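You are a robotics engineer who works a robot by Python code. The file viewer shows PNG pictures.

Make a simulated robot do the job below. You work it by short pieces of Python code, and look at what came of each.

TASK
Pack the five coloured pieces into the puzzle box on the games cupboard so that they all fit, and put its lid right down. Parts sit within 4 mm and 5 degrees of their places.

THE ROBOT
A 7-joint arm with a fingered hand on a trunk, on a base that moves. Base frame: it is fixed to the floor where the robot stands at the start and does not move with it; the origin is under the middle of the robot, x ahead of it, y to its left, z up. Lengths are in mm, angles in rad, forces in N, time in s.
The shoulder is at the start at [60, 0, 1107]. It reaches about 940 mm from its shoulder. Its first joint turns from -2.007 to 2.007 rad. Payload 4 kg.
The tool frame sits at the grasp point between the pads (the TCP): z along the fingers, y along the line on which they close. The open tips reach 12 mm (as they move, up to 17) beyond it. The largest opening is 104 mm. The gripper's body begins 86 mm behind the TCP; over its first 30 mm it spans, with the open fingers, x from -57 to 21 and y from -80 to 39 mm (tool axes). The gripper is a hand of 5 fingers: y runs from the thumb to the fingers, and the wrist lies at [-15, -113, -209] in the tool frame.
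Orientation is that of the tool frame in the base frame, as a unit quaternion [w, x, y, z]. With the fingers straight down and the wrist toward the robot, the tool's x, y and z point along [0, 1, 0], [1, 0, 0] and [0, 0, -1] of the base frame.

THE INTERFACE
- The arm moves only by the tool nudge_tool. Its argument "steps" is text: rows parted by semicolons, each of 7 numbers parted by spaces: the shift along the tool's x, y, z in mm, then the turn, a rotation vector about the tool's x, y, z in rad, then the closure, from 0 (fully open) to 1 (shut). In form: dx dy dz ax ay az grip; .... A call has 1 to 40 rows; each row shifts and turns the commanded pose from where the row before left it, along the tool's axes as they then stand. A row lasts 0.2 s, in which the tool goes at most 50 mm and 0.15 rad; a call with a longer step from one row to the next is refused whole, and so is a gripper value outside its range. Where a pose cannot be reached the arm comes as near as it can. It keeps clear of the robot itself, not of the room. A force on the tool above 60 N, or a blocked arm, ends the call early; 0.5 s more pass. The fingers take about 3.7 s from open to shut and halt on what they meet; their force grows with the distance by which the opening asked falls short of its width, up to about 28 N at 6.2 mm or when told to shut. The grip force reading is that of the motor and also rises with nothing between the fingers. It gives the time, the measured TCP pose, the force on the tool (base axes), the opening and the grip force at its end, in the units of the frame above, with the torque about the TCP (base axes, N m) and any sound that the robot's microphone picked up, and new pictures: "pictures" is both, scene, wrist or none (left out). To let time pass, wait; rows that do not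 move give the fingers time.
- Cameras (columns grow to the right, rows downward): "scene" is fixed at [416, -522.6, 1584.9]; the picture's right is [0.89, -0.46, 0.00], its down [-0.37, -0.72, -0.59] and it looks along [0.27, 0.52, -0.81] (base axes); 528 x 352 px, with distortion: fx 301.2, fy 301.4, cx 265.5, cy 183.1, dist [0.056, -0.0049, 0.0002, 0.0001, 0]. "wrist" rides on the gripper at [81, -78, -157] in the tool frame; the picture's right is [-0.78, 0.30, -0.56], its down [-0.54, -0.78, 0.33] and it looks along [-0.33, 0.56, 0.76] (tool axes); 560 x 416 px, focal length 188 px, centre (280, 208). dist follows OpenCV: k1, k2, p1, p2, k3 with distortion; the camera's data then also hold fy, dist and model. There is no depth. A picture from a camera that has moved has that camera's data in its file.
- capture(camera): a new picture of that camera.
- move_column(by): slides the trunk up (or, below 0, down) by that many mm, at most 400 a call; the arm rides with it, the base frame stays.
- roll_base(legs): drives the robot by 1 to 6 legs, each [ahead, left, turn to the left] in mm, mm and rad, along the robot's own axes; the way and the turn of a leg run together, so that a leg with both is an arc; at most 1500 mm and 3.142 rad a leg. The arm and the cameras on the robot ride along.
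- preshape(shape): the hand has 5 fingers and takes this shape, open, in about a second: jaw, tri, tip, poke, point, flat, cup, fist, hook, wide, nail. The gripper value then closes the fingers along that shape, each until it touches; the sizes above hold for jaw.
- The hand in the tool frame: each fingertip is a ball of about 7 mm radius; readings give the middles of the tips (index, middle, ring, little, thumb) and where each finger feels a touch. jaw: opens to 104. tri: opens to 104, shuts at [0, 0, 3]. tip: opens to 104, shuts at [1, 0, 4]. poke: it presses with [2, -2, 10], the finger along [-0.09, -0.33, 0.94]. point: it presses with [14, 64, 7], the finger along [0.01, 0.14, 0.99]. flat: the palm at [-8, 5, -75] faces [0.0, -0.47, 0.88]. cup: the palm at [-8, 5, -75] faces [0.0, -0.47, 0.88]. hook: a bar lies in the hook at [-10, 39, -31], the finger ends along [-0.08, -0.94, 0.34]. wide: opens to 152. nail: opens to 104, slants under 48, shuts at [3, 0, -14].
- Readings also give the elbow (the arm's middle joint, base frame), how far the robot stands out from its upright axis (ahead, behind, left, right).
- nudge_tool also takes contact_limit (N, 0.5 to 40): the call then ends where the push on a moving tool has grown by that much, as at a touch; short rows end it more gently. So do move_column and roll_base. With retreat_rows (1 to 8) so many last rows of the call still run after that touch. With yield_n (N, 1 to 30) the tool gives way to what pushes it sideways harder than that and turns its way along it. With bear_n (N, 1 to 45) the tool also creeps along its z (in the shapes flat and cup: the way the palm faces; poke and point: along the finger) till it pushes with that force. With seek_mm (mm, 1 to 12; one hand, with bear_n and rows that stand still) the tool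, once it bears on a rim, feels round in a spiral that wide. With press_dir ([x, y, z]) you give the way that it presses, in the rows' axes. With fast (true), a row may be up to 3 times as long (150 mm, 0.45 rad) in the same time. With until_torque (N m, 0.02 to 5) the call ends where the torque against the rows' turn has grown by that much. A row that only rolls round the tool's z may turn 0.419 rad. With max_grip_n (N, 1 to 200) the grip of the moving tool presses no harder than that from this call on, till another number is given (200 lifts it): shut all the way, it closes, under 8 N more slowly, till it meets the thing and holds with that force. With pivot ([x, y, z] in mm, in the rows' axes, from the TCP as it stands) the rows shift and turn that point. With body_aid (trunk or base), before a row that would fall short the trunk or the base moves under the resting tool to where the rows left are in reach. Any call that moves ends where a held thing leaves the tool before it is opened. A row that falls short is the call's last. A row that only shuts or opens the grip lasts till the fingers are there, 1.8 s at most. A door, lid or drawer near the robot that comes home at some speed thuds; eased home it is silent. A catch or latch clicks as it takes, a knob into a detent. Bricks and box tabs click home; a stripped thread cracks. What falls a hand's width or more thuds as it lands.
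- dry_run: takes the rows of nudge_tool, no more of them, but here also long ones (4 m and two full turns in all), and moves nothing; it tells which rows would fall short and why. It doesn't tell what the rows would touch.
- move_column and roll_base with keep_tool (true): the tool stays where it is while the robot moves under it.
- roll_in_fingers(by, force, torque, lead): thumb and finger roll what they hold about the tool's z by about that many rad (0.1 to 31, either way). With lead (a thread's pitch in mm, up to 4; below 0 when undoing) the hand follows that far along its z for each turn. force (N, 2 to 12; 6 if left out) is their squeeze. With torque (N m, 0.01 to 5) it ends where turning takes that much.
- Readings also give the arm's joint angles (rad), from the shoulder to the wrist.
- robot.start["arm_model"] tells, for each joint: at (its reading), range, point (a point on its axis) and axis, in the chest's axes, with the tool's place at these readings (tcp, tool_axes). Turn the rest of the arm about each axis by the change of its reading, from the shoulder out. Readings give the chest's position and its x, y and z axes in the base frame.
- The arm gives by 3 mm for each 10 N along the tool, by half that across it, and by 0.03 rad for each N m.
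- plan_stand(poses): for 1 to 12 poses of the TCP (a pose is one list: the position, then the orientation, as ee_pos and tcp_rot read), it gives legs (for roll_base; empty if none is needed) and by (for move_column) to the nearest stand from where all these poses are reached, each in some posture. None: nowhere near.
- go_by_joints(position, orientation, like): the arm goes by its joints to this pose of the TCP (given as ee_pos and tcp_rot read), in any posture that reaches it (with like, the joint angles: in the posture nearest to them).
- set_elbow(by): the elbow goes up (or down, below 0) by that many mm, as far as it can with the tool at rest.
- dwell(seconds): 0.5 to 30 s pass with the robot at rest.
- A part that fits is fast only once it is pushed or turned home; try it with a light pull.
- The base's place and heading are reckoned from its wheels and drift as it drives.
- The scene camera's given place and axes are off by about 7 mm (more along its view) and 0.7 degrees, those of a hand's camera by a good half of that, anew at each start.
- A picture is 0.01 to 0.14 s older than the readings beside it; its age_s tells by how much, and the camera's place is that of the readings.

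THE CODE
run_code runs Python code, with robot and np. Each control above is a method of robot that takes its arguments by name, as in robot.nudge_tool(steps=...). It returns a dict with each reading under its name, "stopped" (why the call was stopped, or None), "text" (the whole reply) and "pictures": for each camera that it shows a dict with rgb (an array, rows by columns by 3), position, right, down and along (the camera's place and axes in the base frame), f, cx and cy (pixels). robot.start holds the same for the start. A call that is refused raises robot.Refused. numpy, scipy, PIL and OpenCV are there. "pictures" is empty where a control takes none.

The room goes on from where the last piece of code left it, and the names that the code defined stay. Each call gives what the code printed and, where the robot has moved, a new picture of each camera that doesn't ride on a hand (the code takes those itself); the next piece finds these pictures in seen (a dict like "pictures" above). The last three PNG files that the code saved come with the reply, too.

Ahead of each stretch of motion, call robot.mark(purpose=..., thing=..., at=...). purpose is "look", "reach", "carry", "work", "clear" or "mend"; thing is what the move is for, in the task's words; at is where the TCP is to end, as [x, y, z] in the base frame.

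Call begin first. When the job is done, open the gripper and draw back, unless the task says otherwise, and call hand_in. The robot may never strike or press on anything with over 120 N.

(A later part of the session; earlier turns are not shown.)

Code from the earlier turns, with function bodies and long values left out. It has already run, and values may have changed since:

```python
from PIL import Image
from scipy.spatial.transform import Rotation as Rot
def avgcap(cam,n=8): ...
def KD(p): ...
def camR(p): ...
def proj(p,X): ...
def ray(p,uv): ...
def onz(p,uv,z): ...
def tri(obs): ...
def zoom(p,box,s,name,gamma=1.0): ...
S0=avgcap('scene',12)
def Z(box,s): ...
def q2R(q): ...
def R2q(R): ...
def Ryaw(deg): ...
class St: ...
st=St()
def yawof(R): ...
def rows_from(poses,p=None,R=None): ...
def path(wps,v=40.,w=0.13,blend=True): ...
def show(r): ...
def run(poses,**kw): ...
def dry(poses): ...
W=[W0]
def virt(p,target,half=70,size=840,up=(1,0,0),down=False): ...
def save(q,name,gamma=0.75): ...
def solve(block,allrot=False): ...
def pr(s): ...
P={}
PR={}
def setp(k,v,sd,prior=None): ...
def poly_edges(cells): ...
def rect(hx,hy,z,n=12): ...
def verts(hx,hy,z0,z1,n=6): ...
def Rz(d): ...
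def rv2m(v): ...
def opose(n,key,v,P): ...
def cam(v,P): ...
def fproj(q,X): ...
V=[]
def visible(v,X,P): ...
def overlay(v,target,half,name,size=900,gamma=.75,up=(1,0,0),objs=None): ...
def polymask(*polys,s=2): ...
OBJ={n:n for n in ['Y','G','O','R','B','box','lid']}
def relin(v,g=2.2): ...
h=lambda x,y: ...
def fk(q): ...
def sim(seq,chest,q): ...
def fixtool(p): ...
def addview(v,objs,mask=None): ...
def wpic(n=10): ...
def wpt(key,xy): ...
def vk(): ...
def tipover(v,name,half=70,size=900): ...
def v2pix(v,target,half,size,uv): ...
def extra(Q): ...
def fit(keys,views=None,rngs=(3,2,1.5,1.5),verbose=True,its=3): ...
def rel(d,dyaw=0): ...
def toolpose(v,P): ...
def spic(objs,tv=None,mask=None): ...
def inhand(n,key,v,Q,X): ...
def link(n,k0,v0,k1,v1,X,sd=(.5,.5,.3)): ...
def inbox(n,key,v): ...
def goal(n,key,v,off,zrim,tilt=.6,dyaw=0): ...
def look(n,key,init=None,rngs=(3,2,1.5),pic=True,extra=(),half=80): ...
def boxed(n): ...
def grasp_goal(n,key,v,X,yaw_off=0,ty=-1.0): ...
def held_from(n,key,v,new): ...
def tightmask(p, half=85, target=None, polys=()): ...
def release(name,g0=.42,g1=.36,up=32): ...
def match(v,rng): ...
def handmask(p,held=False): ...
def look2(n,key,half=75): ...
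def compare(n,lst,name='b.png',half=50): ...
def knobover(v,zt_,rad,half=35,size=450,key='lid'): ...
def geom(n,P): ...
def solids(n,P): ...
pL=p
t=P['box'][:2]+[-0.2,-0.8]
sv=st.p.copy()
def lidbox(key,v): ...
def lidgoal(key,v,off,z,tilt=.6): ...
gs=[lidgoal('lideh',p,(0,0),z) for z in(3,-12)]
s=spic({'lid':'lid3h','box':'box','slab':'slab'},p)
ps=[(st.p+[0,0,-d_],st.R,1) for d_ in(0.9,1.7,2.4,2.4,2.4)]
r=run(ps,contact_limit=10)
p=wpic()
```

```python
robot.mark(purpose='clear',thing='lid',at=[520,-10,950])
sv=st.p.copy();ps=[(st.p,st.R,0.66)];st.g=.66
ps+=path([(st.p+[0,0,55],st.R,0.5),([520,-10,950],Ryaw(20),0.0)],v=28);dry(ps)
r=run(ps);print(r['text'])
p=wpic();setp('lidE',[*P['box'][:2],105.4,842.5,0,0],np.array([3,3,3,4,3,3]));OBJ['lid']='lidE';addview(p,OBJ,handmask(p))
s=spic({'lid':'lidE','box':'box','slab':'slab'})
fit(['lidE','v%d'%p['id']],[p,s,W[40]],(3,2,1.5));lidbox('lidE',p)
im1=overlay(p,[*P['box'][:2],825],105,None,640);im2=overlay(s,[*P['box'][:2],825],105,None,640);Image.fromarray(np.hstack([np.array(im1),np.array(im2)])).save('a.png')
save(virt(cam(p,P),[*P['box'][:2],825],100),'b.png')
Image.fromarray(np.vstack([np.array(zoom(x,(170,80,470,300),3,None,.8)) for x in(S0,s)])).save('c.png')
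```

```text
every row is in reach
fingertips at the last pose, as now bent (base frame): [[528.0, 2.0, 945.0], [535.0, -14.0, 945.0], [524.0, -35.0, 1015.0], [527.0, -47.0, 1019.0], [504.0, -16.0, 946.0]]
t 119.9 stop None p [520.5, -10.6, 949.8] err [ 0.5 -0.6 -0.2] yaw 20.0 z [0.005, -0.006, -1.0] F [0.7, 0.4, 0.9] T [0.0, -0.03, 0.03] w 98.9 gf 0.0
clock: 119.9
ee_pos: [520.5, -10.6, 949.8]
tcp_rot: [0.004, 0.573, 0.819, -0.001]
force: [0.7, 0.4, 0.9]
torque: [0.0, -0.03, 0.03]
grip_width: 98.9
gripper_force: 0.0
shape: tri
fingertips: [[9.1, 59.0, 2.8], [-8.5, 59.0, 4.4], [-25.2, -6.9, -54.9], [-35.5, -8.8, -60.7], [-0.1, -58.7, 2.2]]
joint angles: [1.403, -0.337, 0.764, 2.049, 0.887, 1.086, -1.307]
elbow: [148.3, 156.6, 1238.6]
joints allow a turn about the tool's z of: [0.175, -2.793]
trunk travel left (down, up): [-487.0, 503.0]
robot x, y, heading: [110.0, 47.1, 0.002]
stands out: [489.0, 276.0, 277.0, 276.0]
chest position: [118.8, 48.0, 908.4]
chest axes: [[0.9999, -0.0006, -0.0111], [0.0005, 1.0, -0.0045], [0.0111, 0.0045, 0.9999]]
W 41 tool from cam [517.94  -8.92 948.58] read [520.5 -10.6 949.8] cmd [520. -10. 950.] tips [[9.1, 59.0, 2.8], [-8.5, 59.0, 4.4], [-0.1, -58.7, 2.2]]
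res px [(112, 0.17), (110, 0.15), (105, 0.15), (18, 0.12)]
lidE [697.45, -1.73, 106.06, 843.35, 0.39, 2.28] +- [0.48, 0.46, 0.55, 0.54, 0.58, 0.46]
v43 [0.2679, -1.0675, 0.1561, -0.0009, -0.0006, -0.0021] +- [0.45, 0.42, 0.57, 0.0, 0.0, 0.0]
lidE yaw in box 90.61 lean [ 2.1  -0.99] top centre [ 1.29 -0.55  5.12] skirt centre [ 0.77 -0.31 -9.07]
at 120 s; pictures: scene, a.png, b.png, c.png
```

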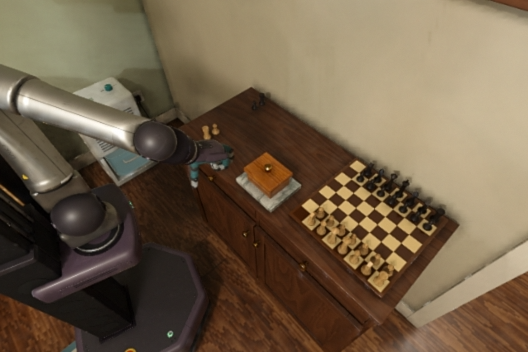

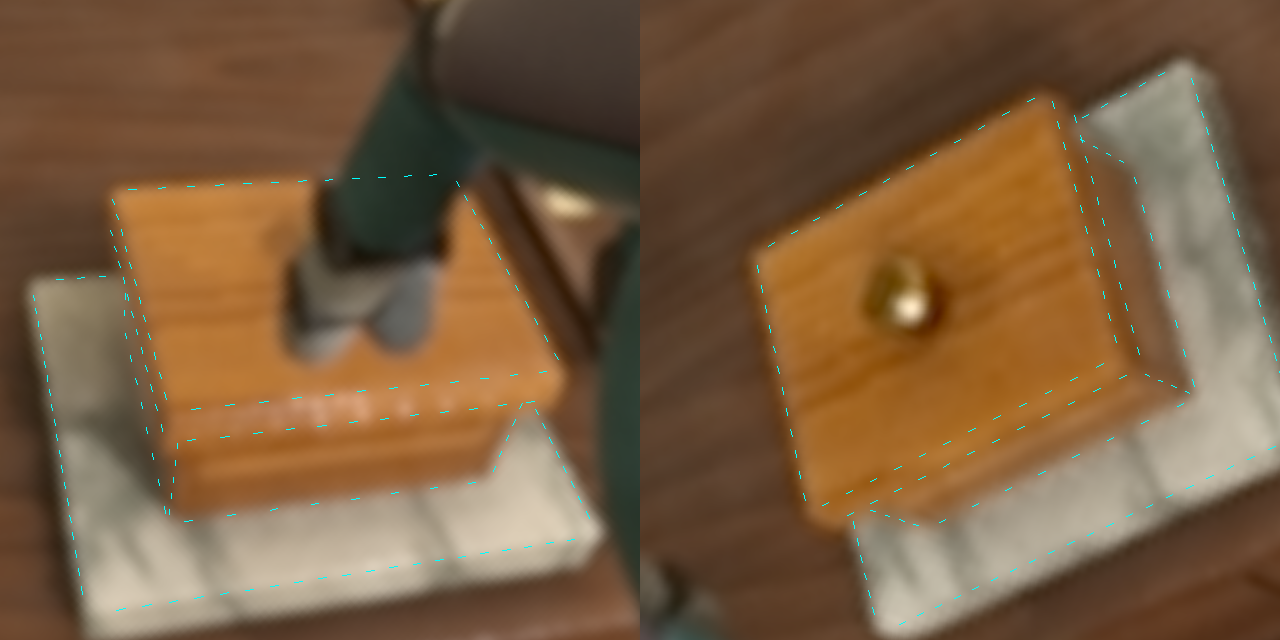

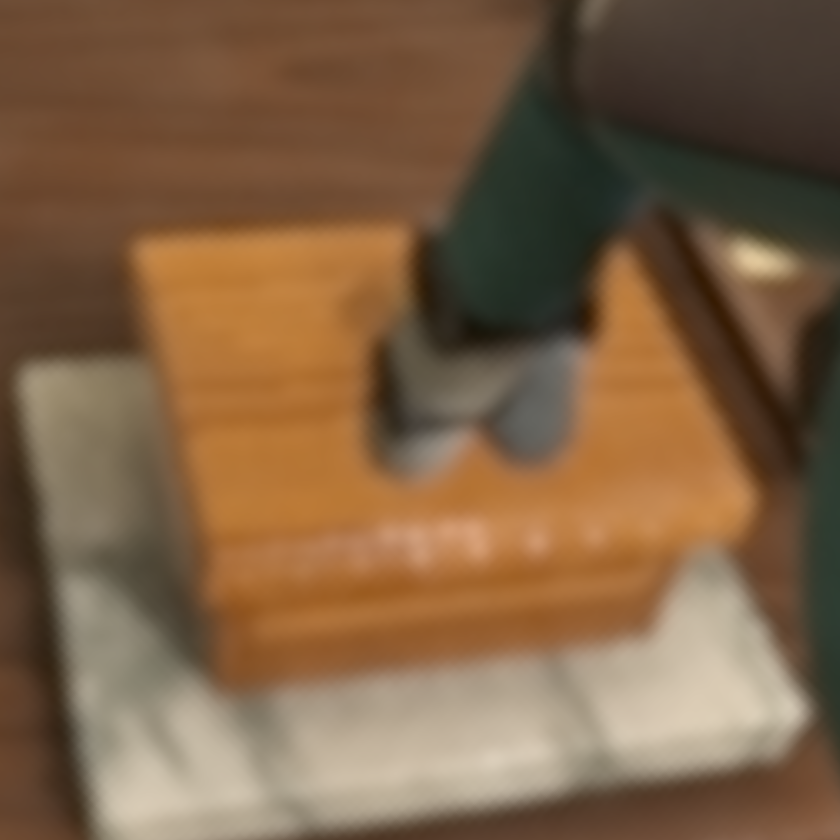

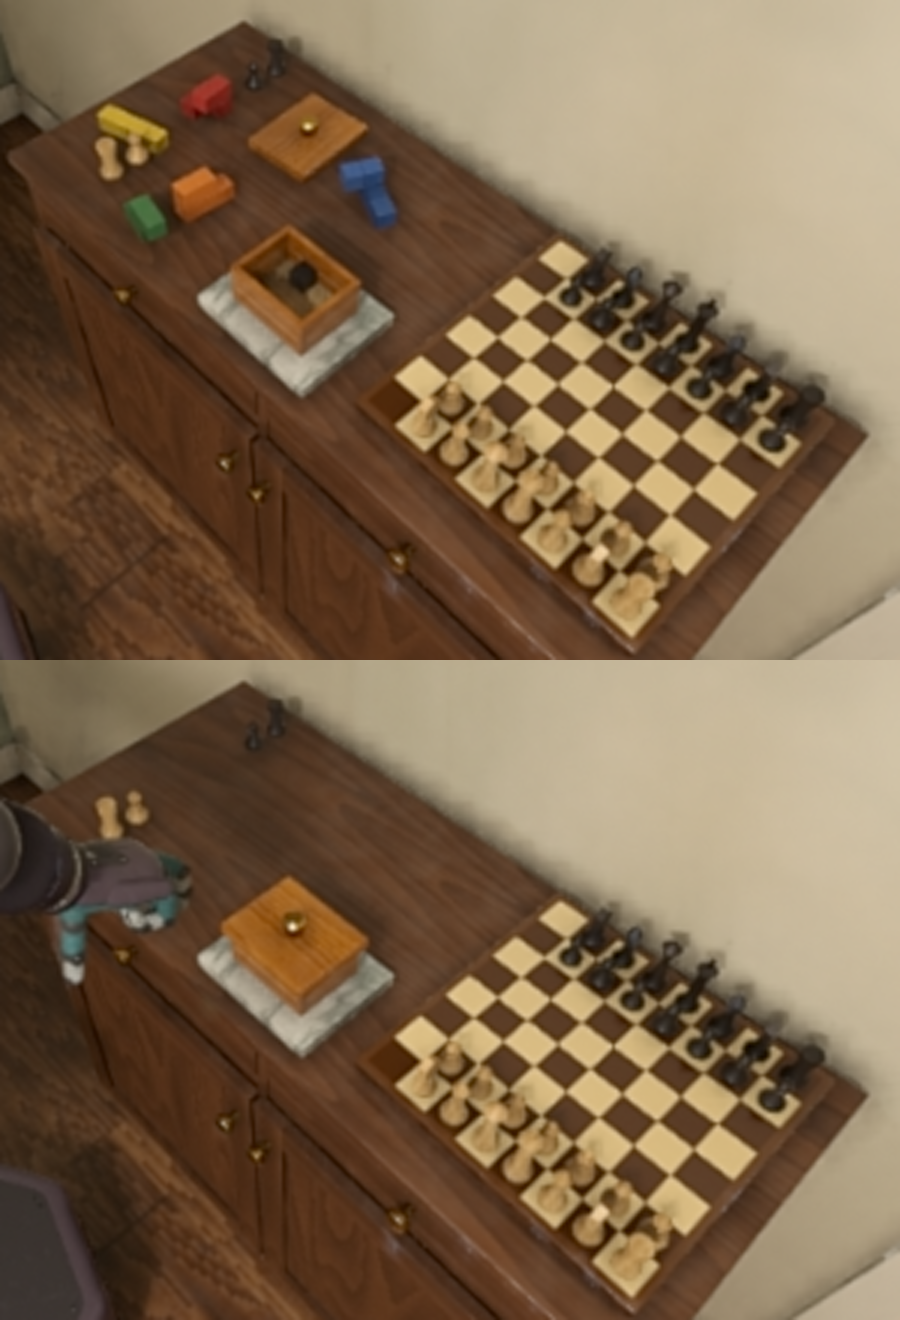

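Request:
hand_in()

```text
Handed in.
```

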